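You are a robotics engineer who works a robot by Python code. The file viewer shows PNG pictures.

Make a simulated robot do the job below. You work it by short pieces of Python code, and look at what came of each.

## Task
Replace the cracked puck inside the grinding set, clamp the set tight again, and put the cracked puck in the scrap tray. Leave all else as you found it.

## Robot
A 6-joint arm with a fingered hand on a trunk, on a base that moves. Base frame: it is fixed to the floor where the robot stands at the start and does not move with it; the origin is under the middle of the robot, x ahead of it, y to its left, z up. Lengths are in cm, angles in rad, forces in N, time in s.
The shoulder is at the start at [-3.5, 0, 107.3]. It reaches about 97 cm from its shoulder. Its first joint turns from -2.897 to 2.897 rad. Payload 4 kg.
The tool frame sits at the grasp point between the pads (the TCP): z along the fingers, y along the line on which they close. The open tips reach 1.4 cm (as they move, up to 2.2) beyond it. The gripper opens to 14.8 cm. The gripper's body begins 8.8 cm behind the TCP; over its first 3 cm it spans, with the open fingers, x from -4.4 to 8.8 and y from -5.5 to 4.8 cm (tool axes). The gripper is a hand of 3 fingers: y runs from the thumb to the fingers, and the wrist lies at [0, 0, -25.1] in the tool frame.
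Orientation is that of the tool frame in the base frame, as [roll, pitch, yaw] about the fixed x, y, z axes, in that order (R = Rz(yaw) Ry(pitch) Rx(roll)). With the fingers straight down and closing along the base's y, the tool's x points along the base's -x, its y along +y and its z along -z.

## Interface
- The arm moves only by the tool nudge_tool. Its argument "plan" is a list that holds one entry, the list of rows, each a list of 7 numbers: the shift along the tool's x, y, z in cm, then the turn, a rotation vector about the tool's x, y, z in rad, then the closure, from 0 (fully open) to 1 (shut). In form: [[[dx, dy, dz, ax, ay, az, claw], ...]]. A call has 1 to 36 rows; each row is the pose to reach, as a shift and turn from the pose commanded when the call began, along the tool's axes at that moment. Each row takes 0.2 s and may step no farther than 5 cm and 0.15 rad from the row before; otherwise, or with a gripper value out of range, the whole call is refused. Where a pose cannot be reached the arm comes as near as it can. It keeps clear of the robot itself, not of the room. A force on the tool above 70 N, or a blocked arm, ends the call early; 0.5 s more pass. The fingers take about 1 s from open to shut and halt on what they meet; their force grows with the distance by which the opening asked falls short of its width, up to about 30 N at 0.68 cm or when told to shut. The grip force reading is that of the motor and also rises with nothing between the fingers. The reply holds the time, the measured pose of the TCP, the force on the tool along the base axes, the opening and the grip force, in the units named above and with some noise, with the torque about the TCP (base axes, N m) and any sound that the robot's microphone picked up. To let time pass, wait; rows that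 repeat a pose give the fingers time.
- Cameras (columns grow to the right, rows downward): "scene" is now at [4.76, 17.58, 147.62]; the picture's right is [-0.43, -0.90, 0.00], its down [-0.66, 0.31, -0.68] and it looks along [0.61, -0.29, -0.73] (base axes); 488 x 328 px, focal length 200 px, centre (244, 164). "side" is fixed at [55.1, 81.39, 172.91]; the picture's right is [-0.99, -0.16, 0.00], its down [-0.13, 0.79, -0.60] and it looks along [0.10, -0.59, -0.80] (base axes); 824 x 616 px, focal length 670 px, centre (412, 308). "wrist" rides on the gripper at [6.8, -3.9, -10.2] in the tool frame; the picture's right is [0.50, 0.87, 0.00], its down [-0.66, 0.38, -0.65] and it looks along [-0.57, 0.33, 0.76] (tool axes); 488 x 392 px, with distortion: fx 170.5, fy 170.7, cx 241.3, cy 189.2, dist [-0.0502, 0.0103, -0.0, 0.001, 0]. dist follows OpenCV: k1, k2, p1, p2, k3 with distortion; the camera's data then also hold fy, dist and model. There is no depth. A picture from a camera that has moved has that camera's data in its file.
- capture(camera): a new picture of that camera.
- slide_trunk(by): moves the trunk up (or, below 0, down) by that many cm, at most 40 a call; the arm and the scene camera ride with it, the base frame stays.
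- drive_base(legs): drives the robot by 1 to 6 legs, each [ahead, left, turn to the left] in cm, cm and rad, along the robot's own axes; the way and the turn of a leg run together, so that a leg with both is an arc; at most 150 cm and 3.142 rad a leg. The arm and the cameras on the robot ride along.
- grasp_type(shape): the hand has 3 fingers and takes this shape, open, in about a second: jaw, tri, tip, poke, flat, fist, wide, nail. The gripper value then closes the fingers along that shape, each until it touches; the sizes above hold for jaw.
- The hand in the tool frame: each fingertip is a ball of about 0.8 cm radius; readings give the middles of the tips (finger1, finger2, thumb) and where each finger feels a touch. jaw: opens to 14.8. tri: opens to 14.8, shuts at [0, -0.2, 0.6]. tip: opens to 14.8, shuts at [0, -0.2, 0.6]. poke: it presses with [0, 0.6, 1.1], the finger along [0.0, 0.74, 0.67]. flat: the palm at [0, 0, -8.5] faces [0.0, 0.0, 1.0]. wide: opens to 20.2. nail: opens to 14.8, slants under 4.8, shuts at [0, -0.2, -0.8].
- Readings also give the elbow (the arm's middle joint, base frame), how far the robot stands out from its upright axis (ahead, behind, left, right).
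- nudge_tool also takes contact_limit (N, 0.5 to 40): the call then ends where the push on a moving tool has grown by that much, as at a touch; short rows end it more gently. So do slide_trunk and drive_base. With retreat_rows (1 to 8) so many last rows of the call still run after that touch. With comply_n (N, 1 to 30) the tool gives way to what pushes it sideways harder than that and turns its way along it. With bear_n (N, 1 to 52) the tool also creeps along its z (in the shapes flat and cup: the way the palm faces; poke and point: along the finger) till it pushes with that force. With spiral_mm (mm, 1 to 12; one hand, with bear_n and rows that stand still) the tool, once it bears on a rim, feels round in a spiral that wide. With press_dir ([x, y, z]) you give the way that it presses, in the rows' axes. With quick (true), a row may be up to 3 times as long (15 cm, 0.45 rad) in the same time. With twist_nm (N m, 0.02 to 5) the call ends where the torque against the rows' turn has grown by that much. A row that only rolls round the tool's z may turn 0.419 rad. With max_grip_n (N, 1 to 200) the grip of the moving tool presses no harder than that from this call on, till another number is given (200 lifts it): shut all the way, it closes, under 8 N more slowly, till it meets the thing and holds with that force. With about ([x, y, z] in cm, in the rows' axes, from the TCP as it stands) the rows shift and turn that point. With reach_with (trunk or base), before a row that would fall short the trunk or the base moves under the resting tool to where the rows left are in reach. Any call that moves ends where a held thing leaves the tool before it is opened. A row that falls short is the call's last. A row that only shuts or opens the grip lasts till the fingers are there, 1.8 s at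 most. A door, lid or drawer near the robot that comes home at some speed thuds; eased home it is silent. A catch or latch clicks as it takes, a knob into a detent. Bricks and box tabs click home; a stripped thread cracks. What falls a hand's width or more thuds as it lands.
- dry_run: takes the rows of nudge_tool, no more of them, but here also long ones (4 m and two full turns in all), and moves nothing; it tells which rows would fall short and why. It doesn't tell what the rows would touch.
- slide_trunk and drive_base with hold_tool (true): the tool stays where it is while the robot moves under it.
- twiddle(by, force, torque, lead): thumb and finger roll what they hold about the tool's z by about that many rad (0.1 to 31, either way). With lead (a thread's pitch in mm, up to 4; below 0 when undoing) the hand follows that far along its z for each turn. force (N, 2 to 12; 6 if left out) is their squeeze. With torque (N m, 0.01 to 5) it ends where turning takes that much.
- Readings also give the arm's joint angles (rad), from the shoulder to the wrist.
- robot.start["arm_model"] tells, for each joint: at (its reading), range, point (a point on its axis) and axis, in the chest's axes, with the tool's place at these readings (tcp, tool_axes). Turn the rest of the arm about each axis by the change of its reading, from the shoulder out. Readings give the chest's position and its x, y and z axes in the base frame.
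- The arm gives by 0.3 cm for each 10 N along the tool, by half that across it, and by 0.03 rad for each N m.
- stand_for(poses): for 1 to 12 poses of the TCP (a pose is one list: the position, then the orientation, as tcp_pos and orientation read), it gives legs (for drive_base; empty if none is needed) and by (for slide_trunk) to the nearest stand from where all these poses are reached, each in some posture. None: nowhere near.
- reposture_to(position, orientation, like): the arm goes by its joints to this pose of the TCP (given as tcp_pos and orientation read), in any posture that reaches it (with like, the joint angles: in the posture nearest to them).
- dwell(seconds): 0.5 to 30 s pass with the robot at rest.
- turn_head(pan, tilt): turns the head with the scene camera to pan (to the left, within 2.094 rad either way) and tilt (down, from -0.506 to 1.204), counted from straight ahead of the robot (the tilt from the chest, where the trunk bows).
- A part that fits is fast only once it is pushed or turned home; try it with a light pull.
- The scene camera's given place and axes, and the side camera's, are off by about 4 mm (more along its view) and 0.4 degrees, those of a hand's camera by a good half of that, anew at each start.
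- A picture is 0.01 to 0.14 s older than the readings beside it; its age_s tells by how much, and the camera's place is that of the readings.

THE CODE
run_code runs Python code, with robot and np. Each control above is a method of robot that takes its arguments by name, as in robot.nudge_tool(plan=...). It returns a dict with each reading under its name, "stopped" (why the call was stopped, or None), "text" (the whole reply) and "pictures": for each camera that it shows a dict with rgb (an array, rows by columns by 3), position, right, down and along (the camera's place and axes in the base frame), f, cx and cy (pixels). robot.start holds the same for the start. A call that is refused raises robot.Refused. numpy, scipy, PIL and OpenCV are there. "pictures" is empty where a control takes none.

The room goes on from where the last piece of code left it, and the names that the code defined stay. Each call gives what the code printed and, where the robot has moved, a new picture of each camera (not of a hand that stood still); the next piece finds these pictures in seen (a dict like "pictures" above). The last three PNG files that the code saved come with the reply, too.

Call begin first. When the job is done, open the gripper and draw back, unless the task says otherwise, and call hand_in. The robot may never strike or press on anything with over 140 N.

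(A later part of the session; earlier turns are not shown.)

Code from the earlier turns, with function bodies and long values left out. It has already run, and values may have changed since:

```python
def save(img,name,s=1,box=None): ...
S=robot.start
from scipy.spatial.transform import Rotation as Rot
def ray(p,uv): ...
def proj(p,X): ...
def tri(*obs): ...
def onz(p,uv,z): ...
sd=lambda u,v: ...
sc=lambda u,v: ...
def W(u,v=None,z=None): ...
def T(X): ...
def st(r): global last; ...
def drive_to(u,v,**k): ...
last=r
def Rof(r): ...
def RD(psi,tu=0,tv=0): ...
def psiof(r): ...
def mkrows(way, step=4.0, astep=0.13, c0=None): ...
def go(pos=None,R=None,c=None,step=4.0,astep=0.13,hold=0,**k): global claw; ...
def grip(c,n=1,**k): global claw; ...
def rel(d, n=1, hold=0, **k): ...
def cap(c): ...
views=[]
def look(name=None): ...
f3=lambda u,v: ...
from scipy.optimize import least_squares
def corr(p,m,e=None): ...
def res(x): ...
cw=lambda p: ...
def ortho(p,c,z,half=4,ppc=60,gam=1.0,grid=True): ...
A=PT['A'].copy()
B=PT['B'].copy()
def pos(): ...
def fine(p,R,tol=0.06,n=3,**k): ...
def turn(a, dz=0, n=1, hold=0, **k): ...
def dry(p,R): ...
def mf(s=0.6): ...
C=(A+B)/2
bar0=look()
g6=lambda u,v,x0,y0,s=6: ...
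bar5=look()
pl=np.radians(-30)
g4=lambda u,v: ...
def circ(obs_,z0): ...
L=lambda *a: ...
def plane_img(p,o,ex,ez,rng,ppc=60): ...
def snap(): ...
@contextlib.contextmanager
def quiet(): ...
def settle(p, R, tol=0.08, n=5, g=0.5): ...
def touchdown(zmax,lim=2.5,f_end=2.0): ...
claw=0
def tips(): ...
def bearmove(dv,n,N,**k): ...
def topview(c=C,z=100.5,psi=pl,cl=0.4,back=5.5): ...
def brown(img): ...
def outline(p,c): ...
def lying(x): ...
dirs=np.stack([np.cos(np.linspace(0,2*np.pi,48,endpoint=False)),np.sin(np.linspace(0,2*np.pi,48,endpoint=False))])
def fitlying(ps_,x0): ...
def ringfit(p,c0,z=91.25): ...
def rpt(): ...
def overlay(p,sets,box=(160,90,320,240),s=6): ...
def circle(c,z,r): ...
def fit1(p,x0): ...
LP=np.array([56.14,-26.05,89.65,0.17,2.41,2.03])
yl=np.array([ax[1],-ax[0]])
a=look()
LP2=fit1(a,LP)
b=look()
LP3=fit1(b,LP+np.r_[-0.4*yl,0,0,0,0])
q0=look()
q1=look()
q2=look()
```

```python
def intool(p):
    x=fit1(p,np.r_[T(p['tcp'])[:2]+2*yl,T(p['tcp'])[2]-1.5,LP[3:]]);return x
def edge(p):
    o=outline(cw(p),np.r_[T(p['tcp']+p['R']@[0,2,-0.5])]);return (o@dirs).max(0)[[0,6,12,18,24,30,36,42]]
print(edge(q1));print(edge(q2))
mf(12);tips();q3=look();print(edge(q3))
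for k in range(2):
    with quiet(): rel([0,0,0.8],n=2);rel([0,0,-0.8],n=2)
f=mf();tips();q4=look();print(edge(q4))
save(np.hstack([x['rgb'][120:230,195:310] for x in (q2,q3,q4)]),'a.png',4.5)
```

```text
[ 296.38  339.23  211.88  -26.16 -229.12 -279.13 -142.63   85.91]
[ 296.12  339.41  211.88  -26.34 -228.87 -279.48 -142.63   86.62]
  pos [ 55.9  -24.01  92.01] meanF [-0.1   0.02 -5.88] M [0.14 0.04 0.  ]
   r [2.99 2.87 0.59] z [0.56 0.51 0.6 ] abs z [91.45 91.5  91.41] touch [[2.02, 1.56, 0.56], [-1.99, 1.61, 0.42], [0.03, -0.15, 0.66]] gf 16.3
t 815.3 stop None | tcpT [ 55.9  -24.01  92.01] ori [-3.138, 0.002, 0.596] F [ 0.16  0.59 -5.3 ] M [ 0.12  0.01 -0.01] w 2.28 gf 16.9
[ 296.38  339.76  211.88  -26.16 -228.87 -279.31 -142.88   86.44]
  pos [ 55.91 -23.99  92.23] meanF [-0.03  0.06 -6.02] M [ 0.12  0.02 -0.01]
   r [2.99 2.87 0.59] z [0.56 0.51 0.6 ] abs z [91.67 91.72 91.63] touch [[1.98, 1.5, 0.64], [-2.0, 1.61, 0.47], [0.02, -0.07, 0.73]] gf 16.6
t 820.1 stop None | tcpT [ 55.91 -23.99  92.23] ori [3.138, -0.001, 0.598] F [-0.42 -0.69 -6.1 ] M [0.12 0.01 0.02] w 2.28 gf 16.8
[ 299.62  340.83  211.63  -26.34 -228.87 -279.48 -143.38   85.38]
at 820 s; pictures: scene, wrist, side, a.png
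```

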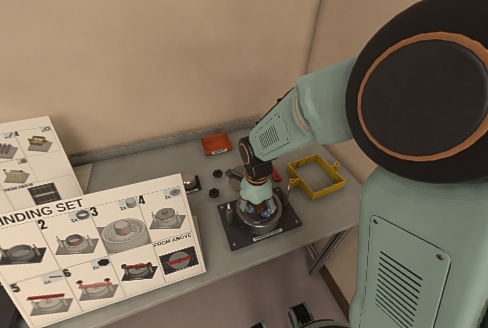

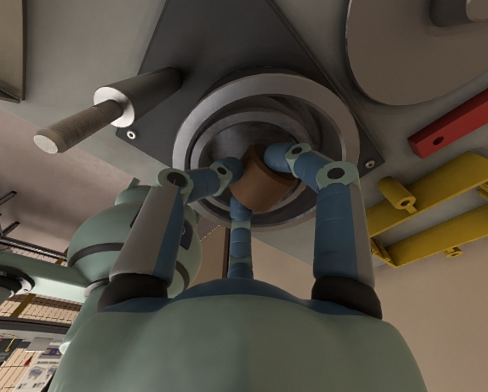

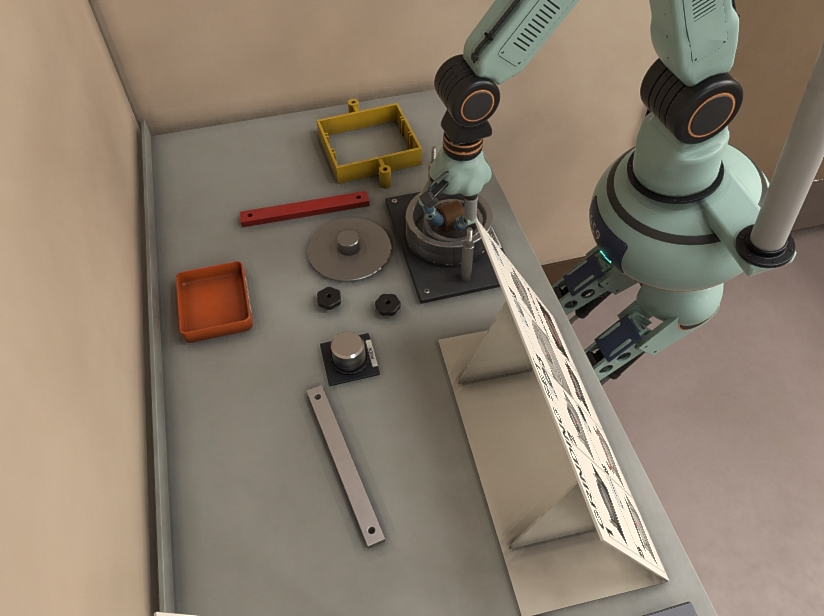

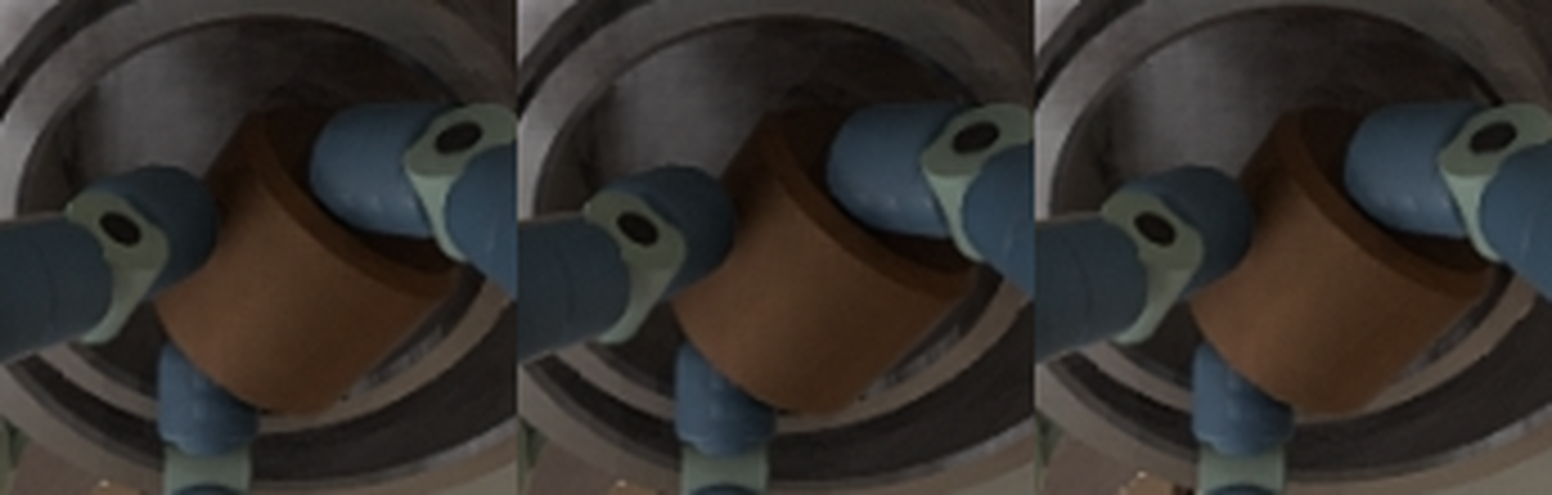

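```python
grip(1.0,2,max_grip_n=21);mf();tips()
for z in (87.5,88,88.5):
    print(z,T(onz(cw(bar0),f3(1262,492),z)),T(onz(cw(bar0),f3(1362,573),z)),T(onz(cw(bar0),f3(1183,672),z)),'|',T(onz(cw(views[0]),f3(921,727),z)),T(onz(cw(views[0]),f3(903,788),z)),T(onz(cw(views[0]),f3(784,788),z)),T(onz(cw(views[0]),f3(791,727),z)))
ims=[ortho(cw(x),[97.5,-21],87.8,10,25,.8) for x in (bar0,bar5,views[0])]+[ortho(S['pictures']['side'],[97.5,-21],87.8,10,25,.8)]
save(np.vstack([np.hstack(ims[:2]),np.hstack(ims[2:])]),'a.png')
def eul(R): return [float(x) for x in Rot.from_matrix(R).as_euler('xyz')]
for tv in (0,-0.2,-0.35,-0.5):
    R=RD(np.radians(-90),0,tv)
    print(tv,T(R[:,2]),robot.stand_for(poses=[[*map(float,W(95,-21,z)),*eul(R)] for z in (89,96)])['text'].replace('\n',' '))
```

```text
t 821.0 stop None | tcpT [ 55.91 -23.99  92.23] ori [3.138, -0.001, 0.598] F [-0.58  1.14 -5.5 ] M [ 0.15  0.04 -0.01] w 2.23 gf 21.2
  pos [ 55.91 -23.99  92.23] meanF [ 0.1  -0.05 -6.09] M [ 0.13  0.04 -0.05]
   r [2.99 2.87 0.59] z [0.56 0.51 0.6 ] abs z [91.67 91.72 91.63] touch [[1.99, 1.43, 0.57], [-1.94, 1.5, 0.5], [-0.13, -0.1, 0.66]] gf 20.7
87.5 [ 89.18 -15.93  87.5 ] [102.91 -15.48  87.5 ] [102.92 -28.23  87.5 ] | [ 91.38 -16.15  87.5 ] [103.75 -14.85  87.5 ] [103.59 -28.16  87.5 ] [ 91.3  -28.56  87.5 ]
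88 [ 88.47 -15.99  88.  ] [101.93 -15.54  88.  ] [101.94 -28.04  88.  ] | [ 90.57 -16.51  88.  ] [102.72 -15.23  88.  ] [102.55 -28.29  88.  ] [ 90.49 -28.68  88.  ]
88.5 [ 87.76 -16.04  88.5 ] [100.95 -15.6   88.5 ] [100.96 -27.85  88.5 ] | [ 89.77 -16.87  88.5 ] [101.68 -15.62  88.5 ] [101.52 -28.42  88.5 ] [ 89.69 -28.81  88.5 ]
0 [ 0.  0. -1.] legs: [[22.5, 7.5, 0.0]] by: -10.0
-0.2 [ 0.2   0.   -0.98] legs: [[22.5, 0.0, 0.0]] by: -10.0
-0.35 [ 0.34  0.   -0.94] legs: [[15.0, 0.0, 0.0]] by: 0.0
-0.5 [ 0.48  0.   -0.88] legs: [[15.0, 0.0, 0.0]] by: 0.0
at 822 s; pictures: scene, wrist, side, a.png
```

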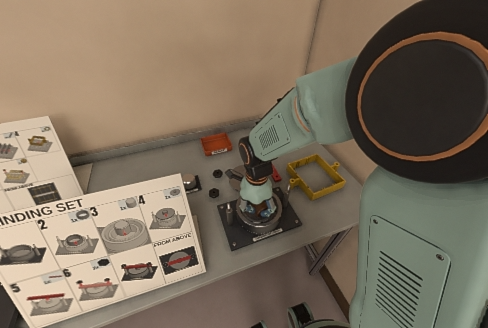

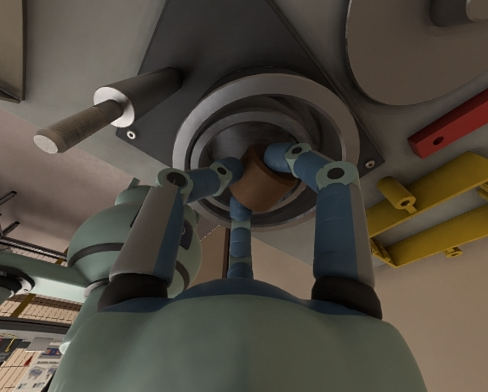

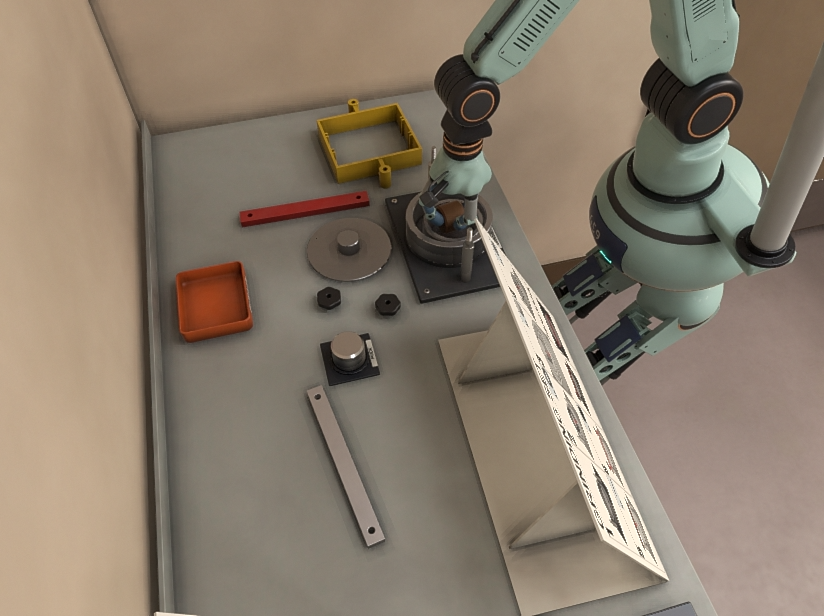

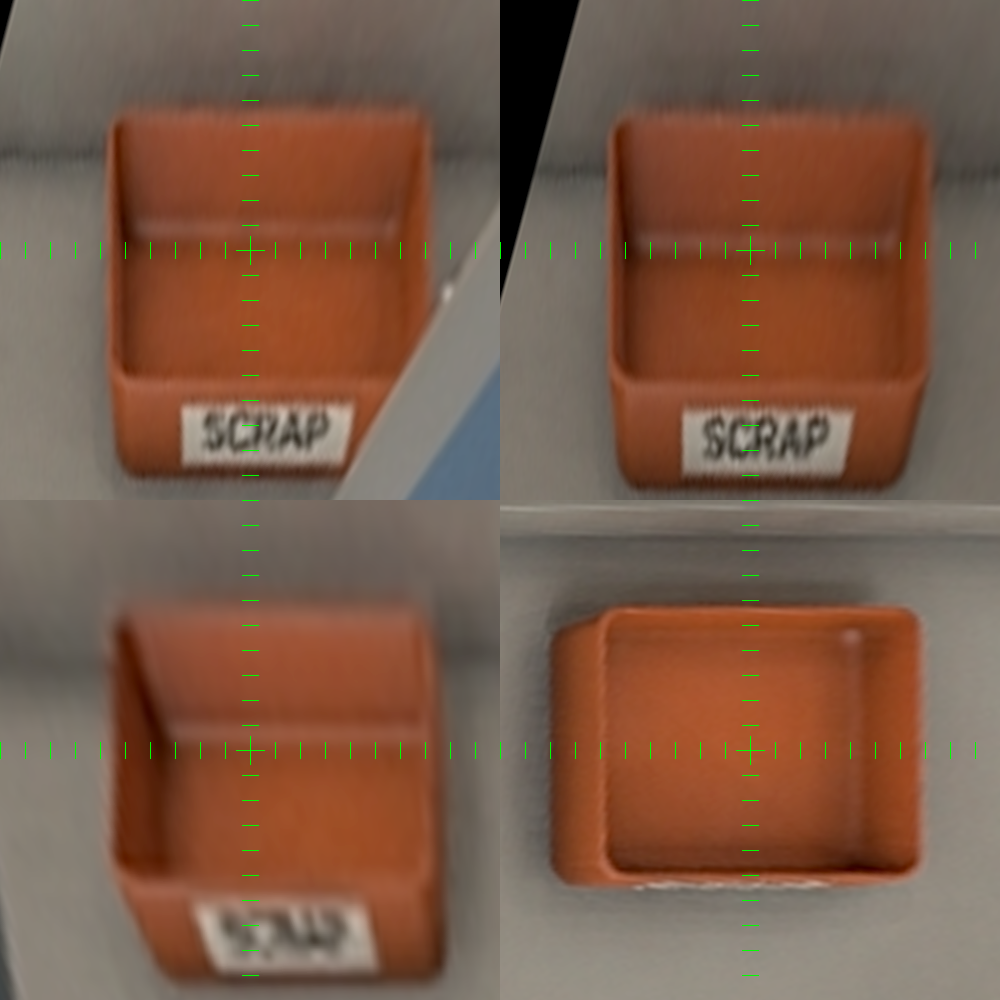

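```python
for tv in (0,-0.3,-0.45,-0.6):
    R=RD(np.radians(-90),0,tv)
    rows=mkrows([([56,-25,99],None,None),([75,-25,99],RD(np.radians(-90)),None),([95.5,-22,94],R,None),([95.5,-22,88.3],R,None)],step=8,astep=0.5)
    print(tv,len(rows),robot.dry_run(plan=[rows])['text'])
print(last['trunk travel left (down, up)'])
```

```text
0 8 would fall short: row 6, 7, 8 (row 6: the arm is stretched; short by 1.3 cm and 0.0 rad; no clear posture reaches the last pose from here; it does with the base 20.0 cm ahead and 0.0 to the left; it does with the tool turned by [0.209, -0.471, 0.0] rad about the base axes; with reach_with the robot looks for a place from which the rows are in reach)
fingertips at the last pose, as now bent (base frame): [[96.4, 22.0, 87.7], [98.5, 17.4, 87.8], [95.5, 18.9, 87.8]]
-0.3 8 would fall short: row 7 (row 7: the arm is stretched; short by 0.4 cm and 0.0 rad; another posture of the arm reaches the last pose; with reach_with the robot looks for a place from which the rows are in reach)
fingertips at the last pose, as now bent (base frame): [[96.5, 22.0, 88.2], [98.6, 17.5, 88.3], [95.7, 18.9, 87.6]]
-0.45 8 every row is in reach
fingertips at the last pose, as now bent (base frame): [[96.5, 22.0, 88.4], [98.5, 17.5, 88.5], [95.8, 19.0, 87.6]]
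-0.6 8 every row is in reach
fingertips at the last pose, as now bent (base frame): [[96.5, 22.0, 88.6], [98.5, 17.4, 88.7], [95.9, 19.0, 87.5]]
[-22.5, 9.2]
at 822 s; pictures: scene, wrist, side
```

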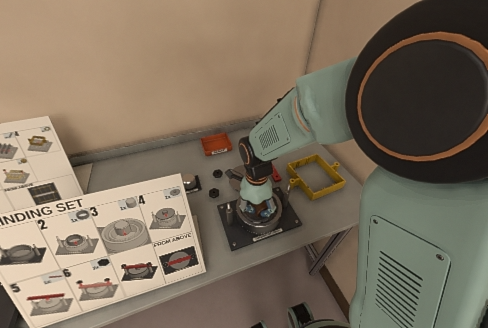

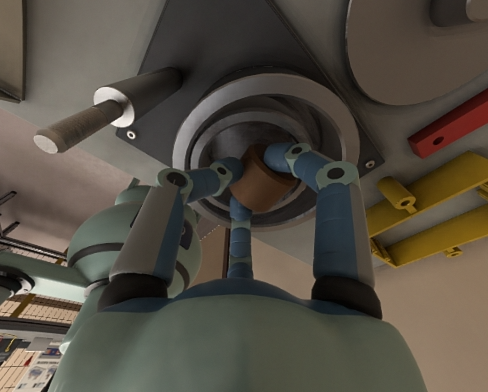

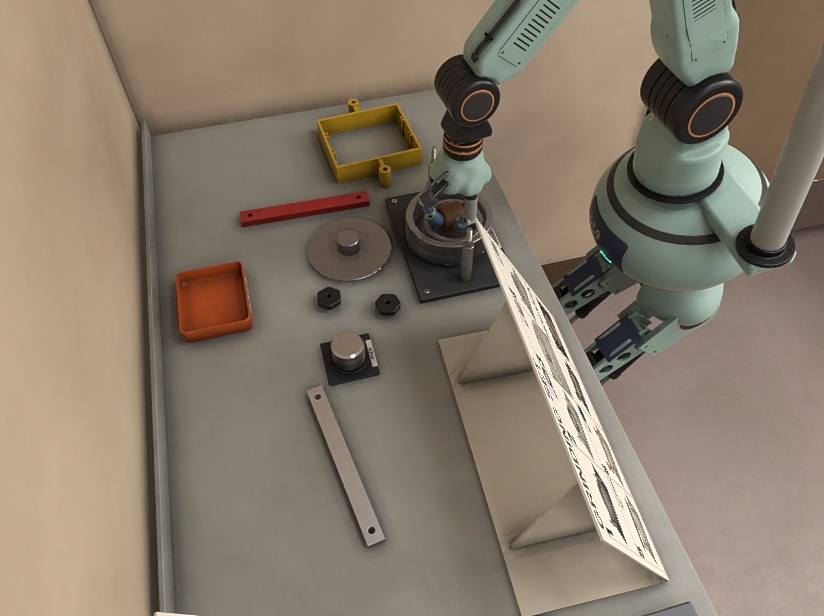

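```python
r=rel([0.1,0.75,1.2],n=6,contact_limit=5);mf();tips()
r=st(robot.drive_base(legs=[[11,2,0]],hold_tool=True));print(r['text'])
f=mf();tips();q5=look();print(edge(q5))
```

```text
t 823.4 stop None | tcpT [ 56.02 -23.31  93.53] ori [3.136, -0.001, 0.598] F [ 0.45  0.02 -5.8 ] M [0.16 0.04 0.01] w 2.24 gf 21.4
  pos [ 56.01 -23.33  93.51] meanF [ 0.08 -0.26 -5.59] M [ 0.11 -0.   -0.02]
   r [2.99 2.87 0.59] z [0.56 0.51 0.6 ] abs z [92.95 93.   92.91] touch [[2.0, 1.39, 0.61], [-1.98, 1.51, 0.51], [-0.07, -0.13, 0.71]] gf 21.1
t 827.5 stop None | tcpT [ 55.99 -23.25  93.34] ori [3.138, -0.001, 0.598] F [-0.08 -0.18 -6.2 ] M [ 0.16  0.01 -0.01] w 2.18 gf 21.0
time_s: 827.5
tcp_pos: [60.6, 1.85, 93.34]
orientation: [3.138, -0.001, 0.598]
ft_force: [0.0, -0.2, -6.2]
wrist_torque: [0.14, 0.07, -0.01]
grip_width: 2.18
grip_force: 21.0
shape: tri
fingertips: [[2.47, 1.37, 0.64], [-2.45, 1.49, 0.51], [0.05, -0.59, 0.6]]
touch: [[1.97, 1.38, 0.68], [-1.97, 1.45, 0.54], [0.09, -0.14, 0.64]]
joint angles: [-0.066, -0.122, 0.0, 2.48, -0.026, 0.613, 1.484]
elbow: [39.96, -9.26, 144.78]
trunk travel left (down, up): [-22.5, 9.2]
robot x, y, heading: [38.67, -9.99, 0.42]
stands out: [33.7, 30.2, 35.6, 26.0]
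chest position: [32.36, -12.65, 107.85]
chest axes: [[0.899, 0.4042, -0.1688], [-0.4101, 0.9121, 0.0], [0.154, 0.0692, 0.9857]]
head pan, tilt: [-0.351, 0.801]
  pos [ 56.   -23.24  93.34] meanF [ 0.28  0.07 -5.74] M [0.1  0.01 0.01]
   r [2.82 2.87 0.59] z [0.64 0.51 0.6 ] abs z [92.7  92.83 92.74] touch [[2.06, 1.39, 0.66], [-2.01, 1.47, 0.47], [0.01, -0.06, 0.64]] gf 20.8
t 828.6 stop None | tcpT [ 56.   -23.24  93.34] ori [3.138, -0.001, 0.598] F [ 0.34  1.49 -6.5 ] M [ 0.14  0.02 -0.02] w 2.27 gf 21.1
[ 296.12  339.41  211.63  -27.22 -229.12 -279.31 -143.38   85.38]
at 829 s; pictures: scene, wrist, side
```

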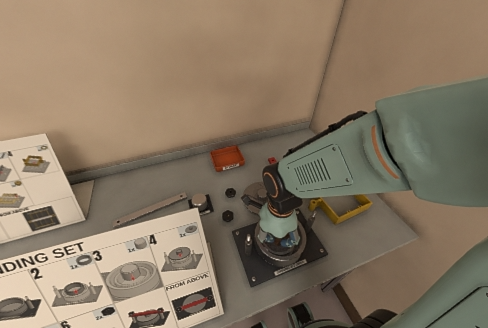

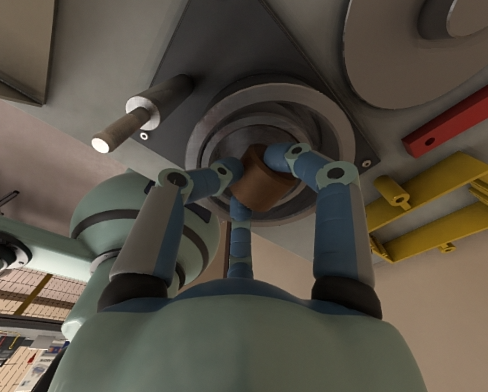

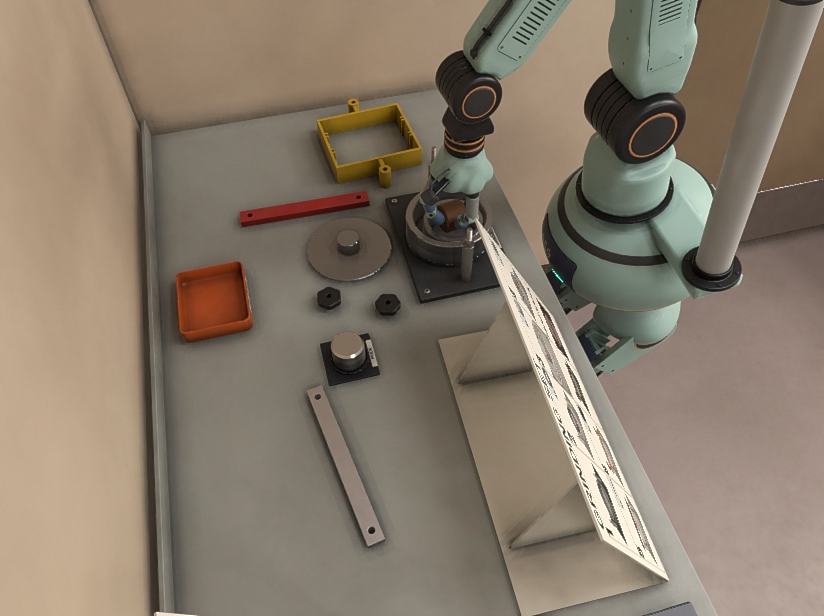

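```python
def smooth(p,n,R=None,**k):
    p0=np.array(last['tcp_pos']);R0=Rof(last);d=R0.T@(W(p)-p0)
    if R is not None and np.isscalar(R): R=RD(R)
    rv=np.zeros(3) if R is None else Rot.from_matrix(R0.T@R).as_rotvec()
    s=(1-np.cos(np.pi*np.arange(1,n+1)/n))/2
    return st(robot.nudge_tool(plan=[[[*map(float,d*x),*map(float,rv*x),float(claw)] for x in s]],**k))
rows=mkrows([([56,-23.3,97.3],None,None),([69,-23,97],None,None),([97.2,-20,93.5],None,None),([97.2,-20,89],None,None)],step=8,astep=0.5)
t=robot.dry_run(plan=[rows])['text'];print(t)
assert 'every row' in t
smooth([56,-23.3,97.3],14);f=mf();tips();assert f[2]<-4.5
smooth([70,-23,96.8],20);assert last['grip_width']>1.8
smooth([97.2,-20,93.5],36);f=mf();tips()
a=look();print(edge(a))
```

```text
every row is in reach
fingertips at the last pose, as now bent (base frame): [[99.7, 22.0, 88.5], [95.6, 19.1, 88.6], [96.5, 22.2, 88.5]]
t 831.9 stop None | tcpT [ 55.86 -23.37  97.27] ori [3.138, -0.001, 0.598] F [-0.24 -0.77 -5.5 ] M [0.13 0.03 0.03] w 2.19 gf 20.8
  pos [ 55.86 -23.37  97.27] meanF [ 0.11  0.16 -5.49] M [0.14 0.   0.01]
   r [2.94 2.87 0.59] z [0.68 0.51 0.6 ] abs z [96.59 96.76 96.67] touch [[1.97, 1.46, 0.66], [-1.98, 1.48, 0.42], [0.06, 0.0, 0.62]] gf 20.9
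t 837.0 stop None | tcpT [ 70.18 -22.98  96.86] ori [3.138, -0.001, 0.598] F [-0.33  0.48 -5.6 ] M [ 0.17  0.03 -0.01] w 2.2 gf 21.0
t 844.7 stop None | tcpT [ 97.16 -19.86  93.71] ori [3.138, -0.001, 0.598] F [ 0.28  0.86 -4.8 ] M [0.11 0.04 0.01] w 2.2 gf 21.0
  pos [ 97.18 -19.87  93.71] meanF [-0.28 -0.06 -5.92] M [ 0.09  0.03 -0.03]
   r [2.94 2.87 0.59] z [0.68 0.51 0.6 ] abs z [93.03 93.2  93.11] touch [[2.03, 1.51, 0.63], [-2.03, 1.52, 0.51], [-0.06, -0.06, 0.62]] gf 21.0
t 845.8 stop None | tcpT [ 97.18 -19.87  93.71] ori [3.138, -0.001, 0.598] F [-0.15  0.4  -6.7 ] M [ 0.14  0.02 -0.03] w 2.2 gf 20.6
[ 334.88  344.71  210.38  -19.98 -180.62 -211.07  -57.13  157.86]
at 846 s; pictures: scene, wrist, side
```

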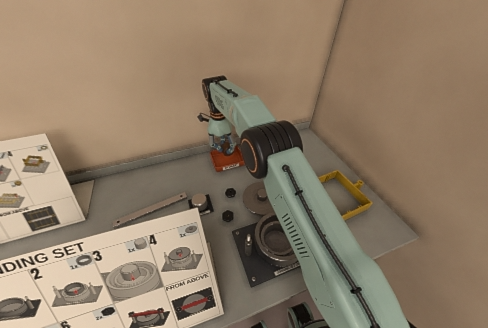

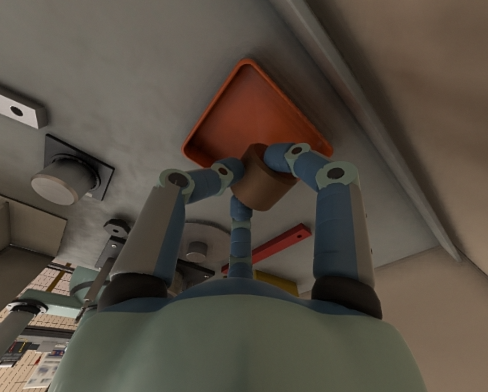

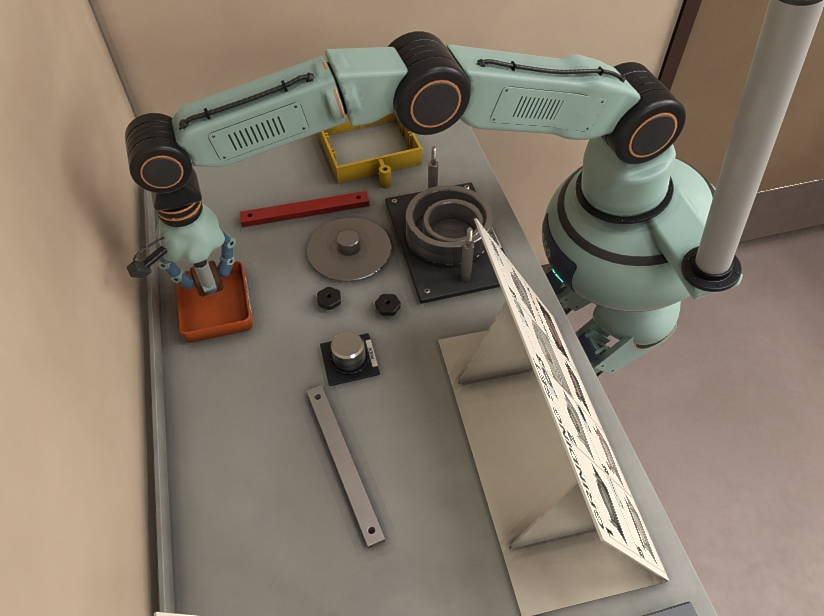

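```python
r=rel([0,0,-3.2],n=10,contact_limit=5);assert not r['stopped'];mf()
r=rel([0,0,-2.0],n=20,contact_limit=4);f=mf()
for i in range(8):
    if f[2]>-1:break
    with quiet(): r=rel([0,0,-0.08])
    f=mf()
tips();print(f)
```

```text
t 848.3 stop None | tcpT [ 97.19 -20.04  90.44] ori [3.138, 0.001, 0.598] F [ 0.72  1.1  -5.5 ] M [ 0.14  0.   -0.01] w 2.2 gf 21.0
  pos [ 97.19 -20.04  90.46] meanF [ 0.01  0.03 -6.12] M [0.1  0.02 0.03]
t 851.6 stop stopped in row 11: the force on the tool changed by as much as was asked; the commanded pose now lies on the row's line, as far along as the tool got | tcpT [ 97.04 -20.04  89.53] ori [3.136, -0.001, 0.598] F [ 0.94 -1.08 -5.1 ] M [0.1  0.01 0.02] w 2.2 gf 20.7
  pos [ 97.04 -20.04  89.53] meanF [ 0.14 -0.04 -4.89] M [ 0.06 -0.03  0.01]
  pos [ 97.07 -20.03  89.52] meanF [-0.19  0.27 -3.2 ] M [ 0.09 -0.03  0.01]
  pos [ 97.01 -20.03  89.49] meanF [-0.16  0.23 -0.3 ] M [0.07 0.01 0.03]
   r [2.9  2.87 0.59] z [0.55 0.51 0.6 ] abs z [88.94 88.98 88.89] touch [[1.96, 1.31, 0.6], [-2.02, 1.53, 0.55], [-0.06, -0.04, 0.68]] gf 20.8
[-0.16  0.23 -0.3 ]
at 855 s; pictures: scene, wrist, side
```

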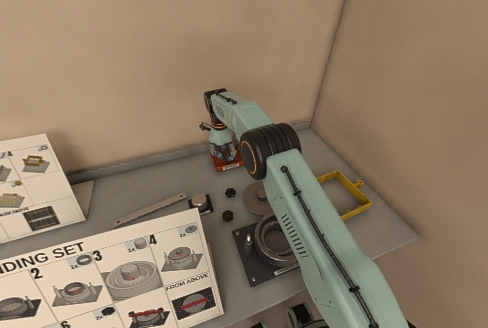

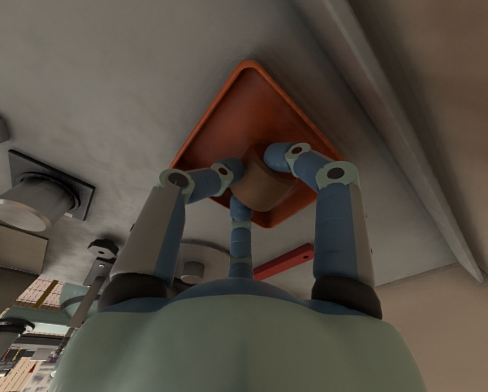

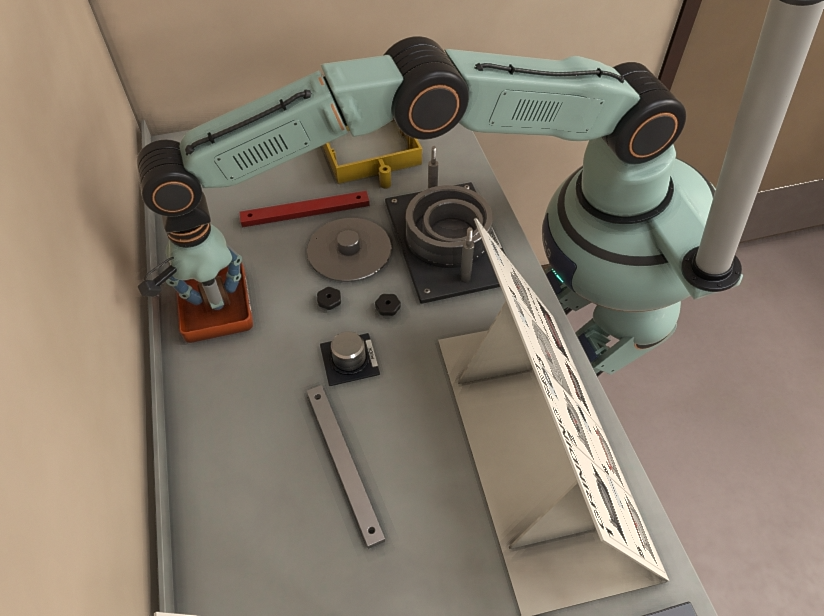

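```python
grip(1.0,2,max_grip_n=3);mf()
grip(0.6,3);tips()
rel([0,0,4],n=6);mf(1.5)
tr1=look()
NP0=np.array([78.6,-5.6])
with quiet():
    go([90,-20,99],None);go([82,-12,101],np.radians(-90),0.45)
    go([NP0[0],NP0[1]-1,97],np.radians(-30),0.45,hold=2);n0=look()
    go([NP0[0]+4,NP0[1],97],np.radians(-30),hold=2);n1=look()
    go([NP0[0],NP0[1],97],np.radians(60),hold=2);n2=look()
print(last['joint angles'])
save(tr1['rgb'],'a.png',2)
save(np.hstack([x['rgb'][30:220,160:330] for x in (n0,n1,n2)]),'b.png',3.2)
```

```text
t 855.7 stop None | tcpT [ 97.01 -20.05  89.54] ori [3.133, -0.002, 0.598] F [ 0.82 -0.37  0.8 ] M [-0.01 -0.02  0.01] w 2.36 gf 3.9
  pos [ 97.01 -20.06  89.53] meanF [ 0.47 -0.35  0.81] M [0.03 0.01 0.01]
t 858.9 stop None | tcpT [ 97.05 -20.    89.64] ori [3.132, -0.002, 0.598] F [-0.36  0.16 -0.4 ] M [-0.01  0.   -0.05] w 5.99 gf 0.0
   r [3.71 3.83 3.68] z [0.64 0.56 0.61] abs z [89.   89.08 89.03] touch None gf 0.0
t 860.5 stop None | tcpT [ 97.35 -20.01  93.55] ori [3.133, -0.002, 0.598] F [ 0.5  -1.32  0.2 ] M [ 0.01 -0.    0.  ] w 5.99 gf 0.0
  pos [ 97.34 -20.01  93.55] meanF [ 0.15 -0.15  0.04] M [0.02 0.01 0.02]
t 862.5 stop None | tcpT [ 97.34 -20.01  93.54] ori [3.133, -0.002, 0.598] F [ 0.31  0.19 -0.3 ] M [0.03 0.02 0.01] w 5.99 gf 0.1
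[-0.382, 0.401, 0.0, 1.564, -0.072, 1.021, -2.206]
at 874 s; pictures: scene, wrist, side, a.png, b.png
```

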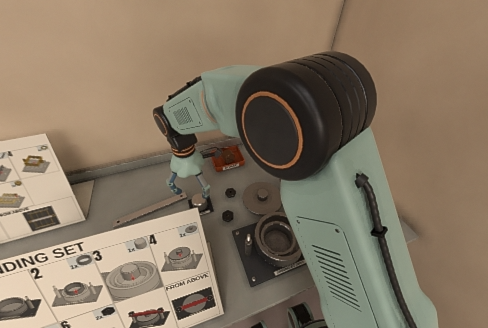

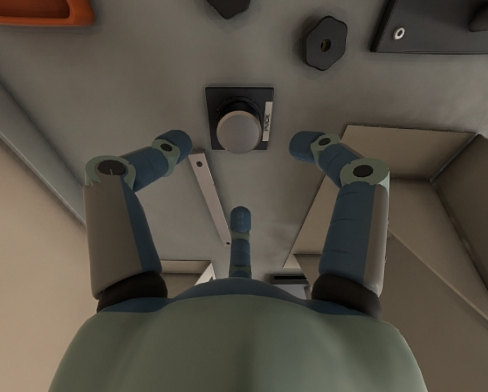

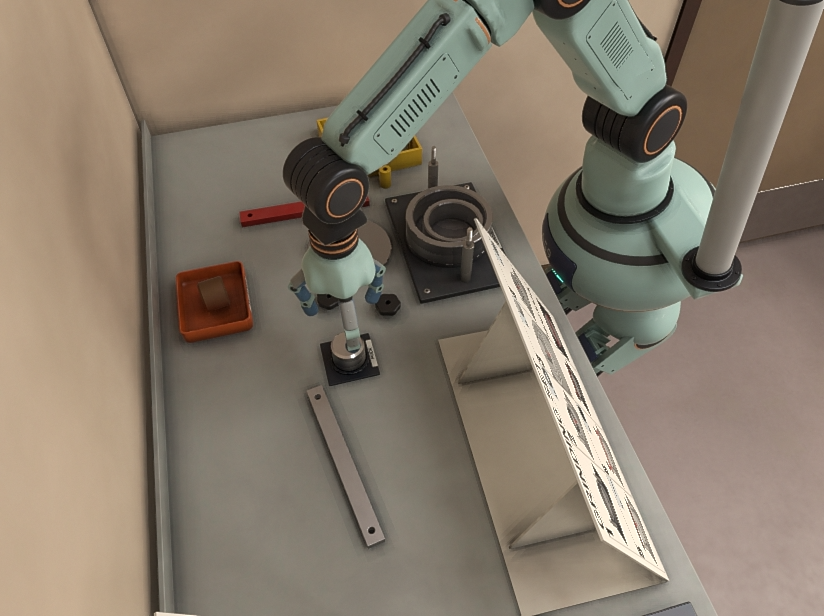

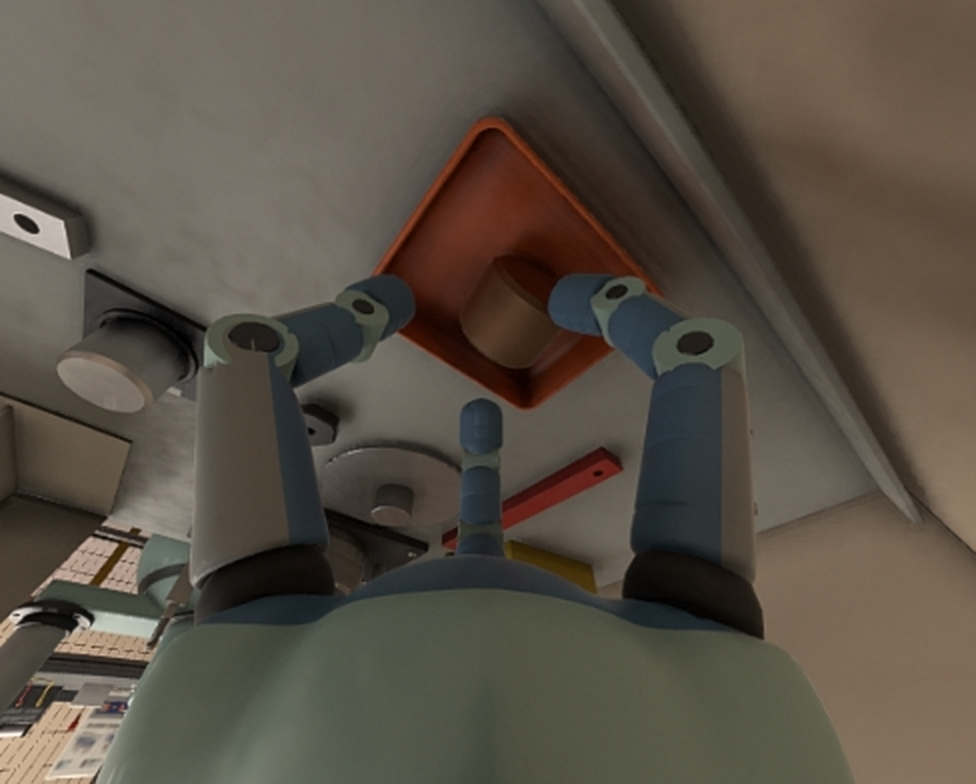

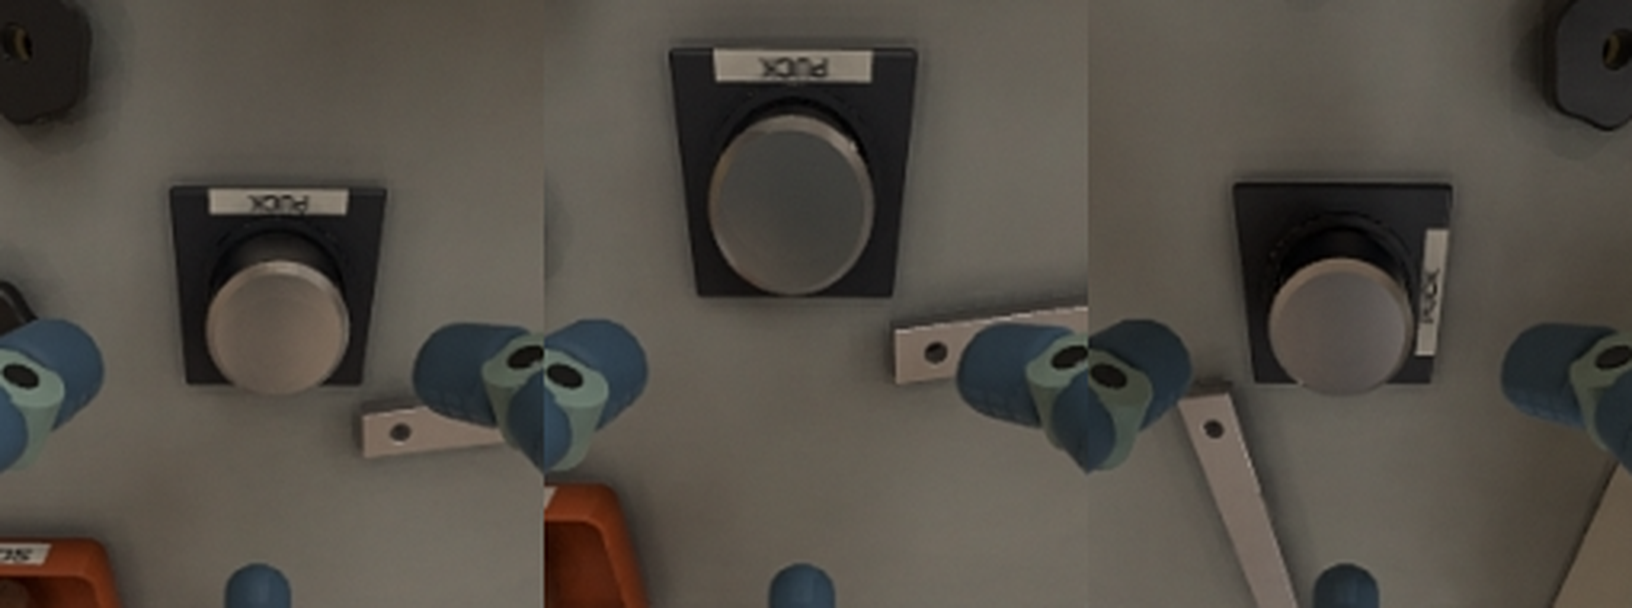

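```python
h=lambda k,*a:[g6(u-544*k,v,160,30,3.2) for u,v in a]
x,e=circ([(cw(n0),h(0,(207,328),(349,328),(278,261),(278,394))),(cw(n1),h(1,(709,203),(874,203),(792,114),(792,294))),(cw(n2),h(2,(1268,327),(1412,327),(1340,257),(1340,395)))],89.5) if False else (None,None)
def circ2(obs_,x0):
    def rs(x):
        return [np.hypot(*(T(onz(p,uv,x[2]))[:2]-x[:2]))-x[3] for p,uvs in obs_ for uv in uvs]
    s=least_squares(rs,x0);return s.x,np.std(s.fun)
NP,e=circ2([(cw(n0),h(0,(207,328),(349,328),(278,261),(278,394))),(cw(n1),h(1,(709,203),(874,203),(792,114),(792,294))),(cw(n2),h(2,(1268,327),(1412,327),(1340,257),(1340,395)))],[78.6,-5.6,89.5,2.4]);print(NP,e)
with quiet():
    go([74,-16,103],np.radians(-10));go([C[0]+5,C[1],102],np.radians(-30),0.4)
b9=topview(psi=np.radians(-30),back=5,z=101.5)
print(last['joint angles'])
save(ortho(cw(b9),C,91.35,8,50,.7),'a.png')
save(np.hstack([ortho(cw(b9),x,97.8,2,100,.7) for x in (A,B)]),'b.png')
```

```text
[78.68 -5.84 88.5   2.54] 0.04794147021253897
[0.026, -0.15, 0.0, 2.203, 0.0, 0.922, -1.075]
at 879 s; pictures: scene, wrist, side, a.png, b.png
```

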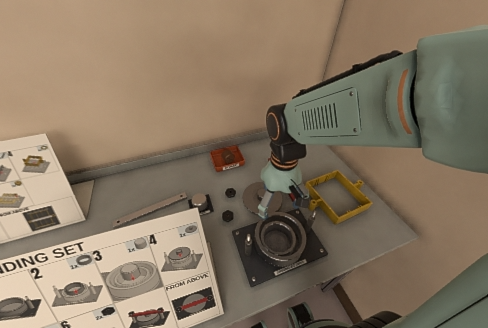

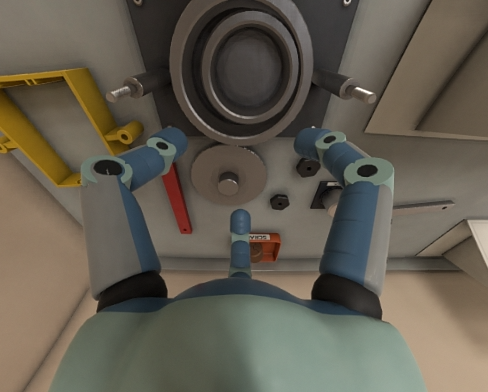

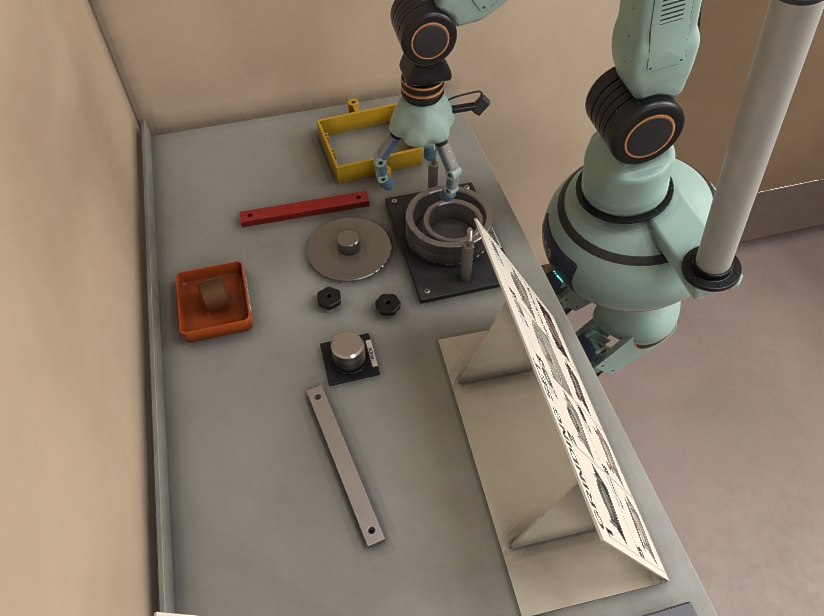

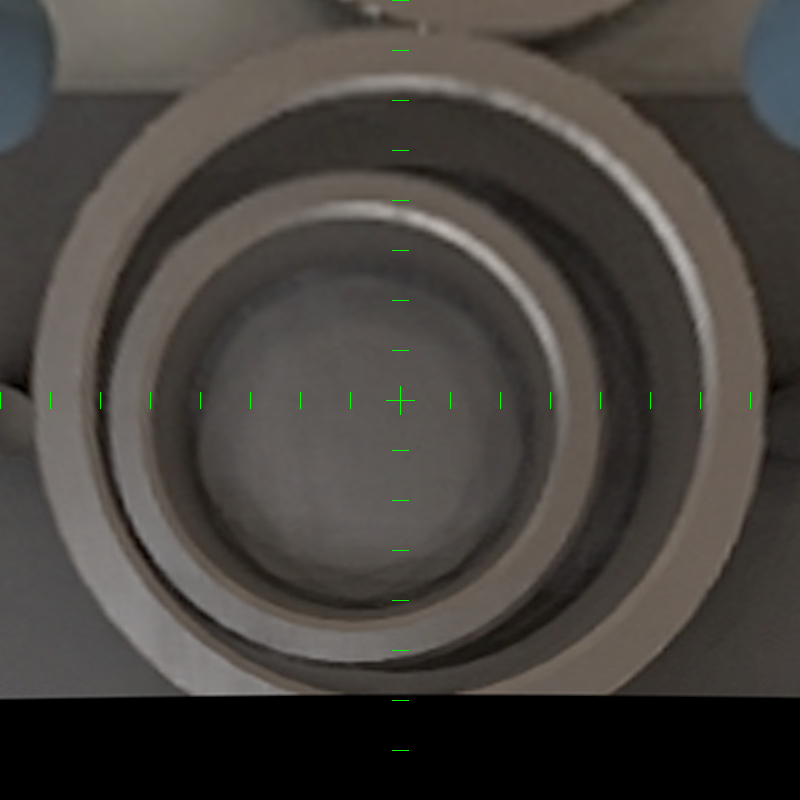

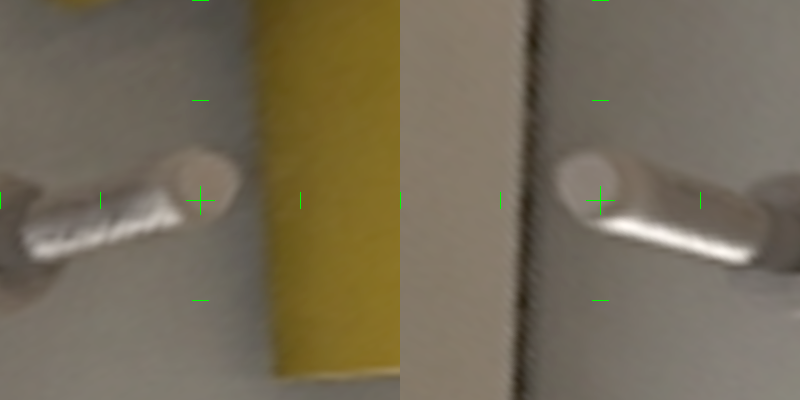

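```python
RC=C[:2]+[-0.35,0.87];p4=np.radians(-38)
with quiet():
    grip(0.68,3);go([*RC,95],p4,step=2);go([*RC,92.6],p4,step=1,contact_limit=4);settle([*RC,92.6],p4)
touchdown(1.6,lim=3,f_end=1.5);tips()
for i in range(6):
    e=C[:2]+np.array([0.06,-0.16])-pos()[:2]
    if np.linalg.norm(e)<0.1:break
    d=e*min(0.8,0.35/np.linalg.norm(e))
    with quiet(): rel([d[0],d[1],0],n=3)
    f=mf()
tips()
with quiet(): rel([0,0,4],n=5);go([C[0]+2,C[1],101.5],None,0.4)
b10=topview(psi=np.radians(-30),back=5,z=101.5)
save(ortho(cw(b10),C,91.35,8,50,.7),'a.png')
```

```text
touch at [ 56.13 -25.05  91.54] F [-2.17 -0.05  2.77] tips [[2.83, 1.62, 0.6], [-2.65, 1.52, 0.59], [0.02, -3.2, 0.68]] touch [[3.85, 2.04, 0.57], [-3.67, 2.08, 0.4], None] ball bottom 90.11666666666667
   r [3.26 3.05 3.2 ] z [0.6  0.59 0.68] abs z [90.94 90.95 90.86] touch [[3.85, 2.04, 0.57], [-3.67, 2.08, 0.4], None] gf 0.0
  pos [ 56.27 -25.18  91.57] meanF [-3.54  1.57  3.29] M [-0.03 -0.1   0.04]
  pos [ 56.62 -25.46  91.49] meanF [-3.17  2.39  5.78] M [-0.05 -0.15  0.03]
  pos [ 56.72 -25.71  91.63] meanF [-0.64  4.16  4.86] M [-0.04 -0.14  0.02]
  pos [ 56.8  -26.13  91.51] meanF [ 0.17  0.57 -0.08] M [ 0.02 -0.01 -0.01]
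  pos [ 56.56 -26.12  91.53] meanF [-0.12  1.28  1.46] M [ 0.   -0.04 -0.02]
  pos [ 56.65 -26.02  91.54] meanF [-0.63  2.22  4.32] M [-0.04 -0.07 -0.08]
   r [3.09 3.26 3.18] z [0.5  0.64 0.64] abs z [91.04 90.9  90.9 ] touch [[3.81, 2.05, 0.5], [-3.8, 2.27, 0.35], [-0.07, -4.05, 0.58]] gf 0.1
at 905 s; pictures: scene, wrist, side, a.png
```

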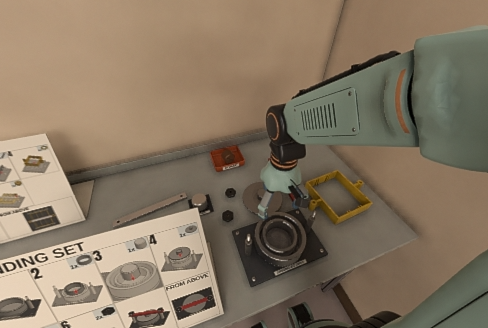

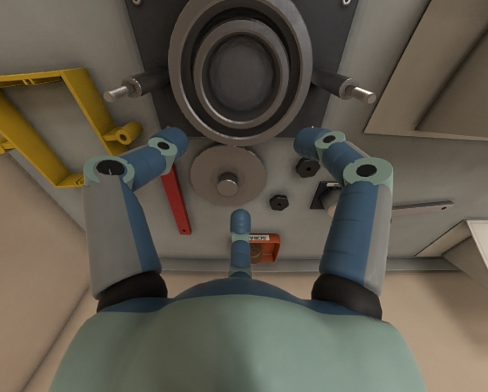

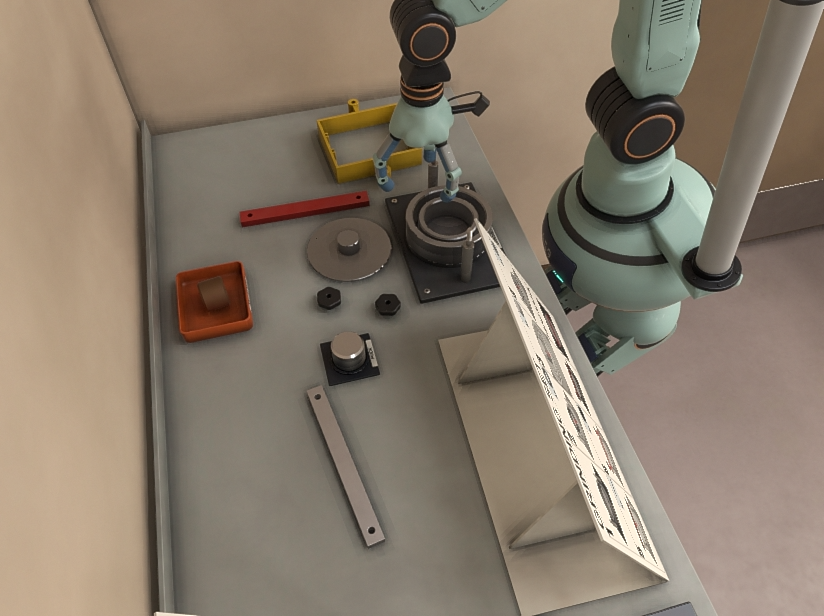

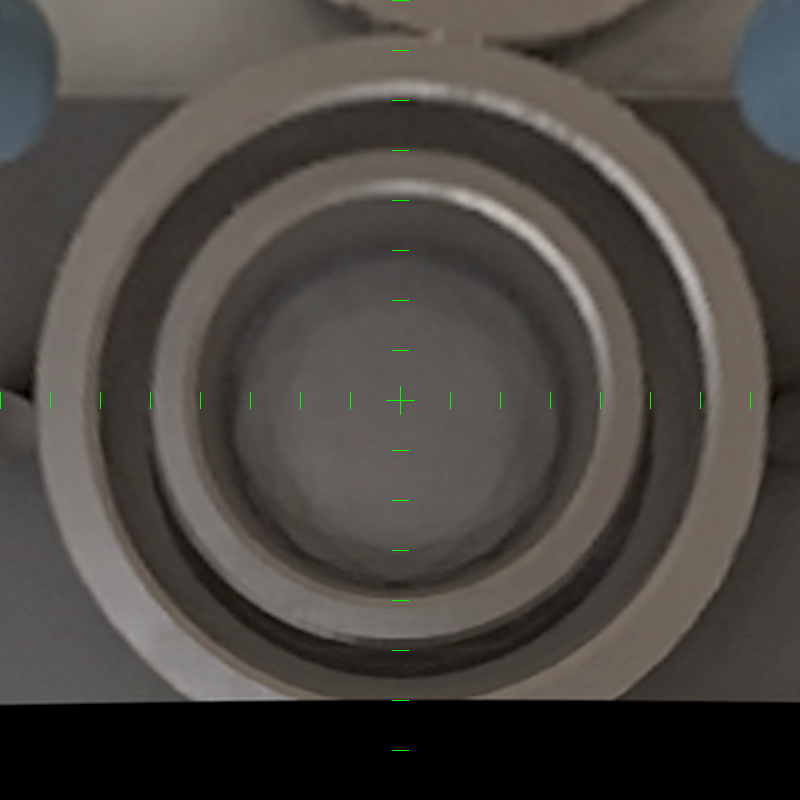

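```python
with quiet():
    go([74,-16,102],pl,0.6);go([NP[0],NP[1],96],pl,0.87);go([NP[0],NP[1],92],pl,step=1.5,contact_limit=4);settle([NP[0],NP[1],92],pl)
print(pos())
touchdown(2.0,lim=2.5,f_end=1.5)
ztop=pos()[2]-1.5
with quiet(): rel([0,0,1.0],n=2);grip(0.58,2);settle([NP[0],NP[1],ztop+2.3],pl)
a=look()
save(ortho(cw(a),NP,ztop-0.15,4,80,.7),'a.png');print(ztop)
```

```text
[78.74 -5.94 91.93]
touch at [78.67 -5.76 91.07] F [0.71 0.87 2.34] tips [[1.52, 0.85, 0.63], [-1.48, 0.94, 0.6], [0.05, -1.84, 0.53]] touch [[1.46, 0.93, 1.51], [-1.21, 1.07, 1.55], [0.1, -1.93, 1.45]] ball bottom 89.68333333333332
t 922.0 stop None | tcpT [78.51 -5.84 91.94] ori [-3.139, 0.001, 3.041] F [ 0.23 -0.21 -0.3 ] M [0.   0.01 0.02] w 6.14 gf 0.1
89.57
at 922 s; pictures: scene, wrist, side, a.png
```

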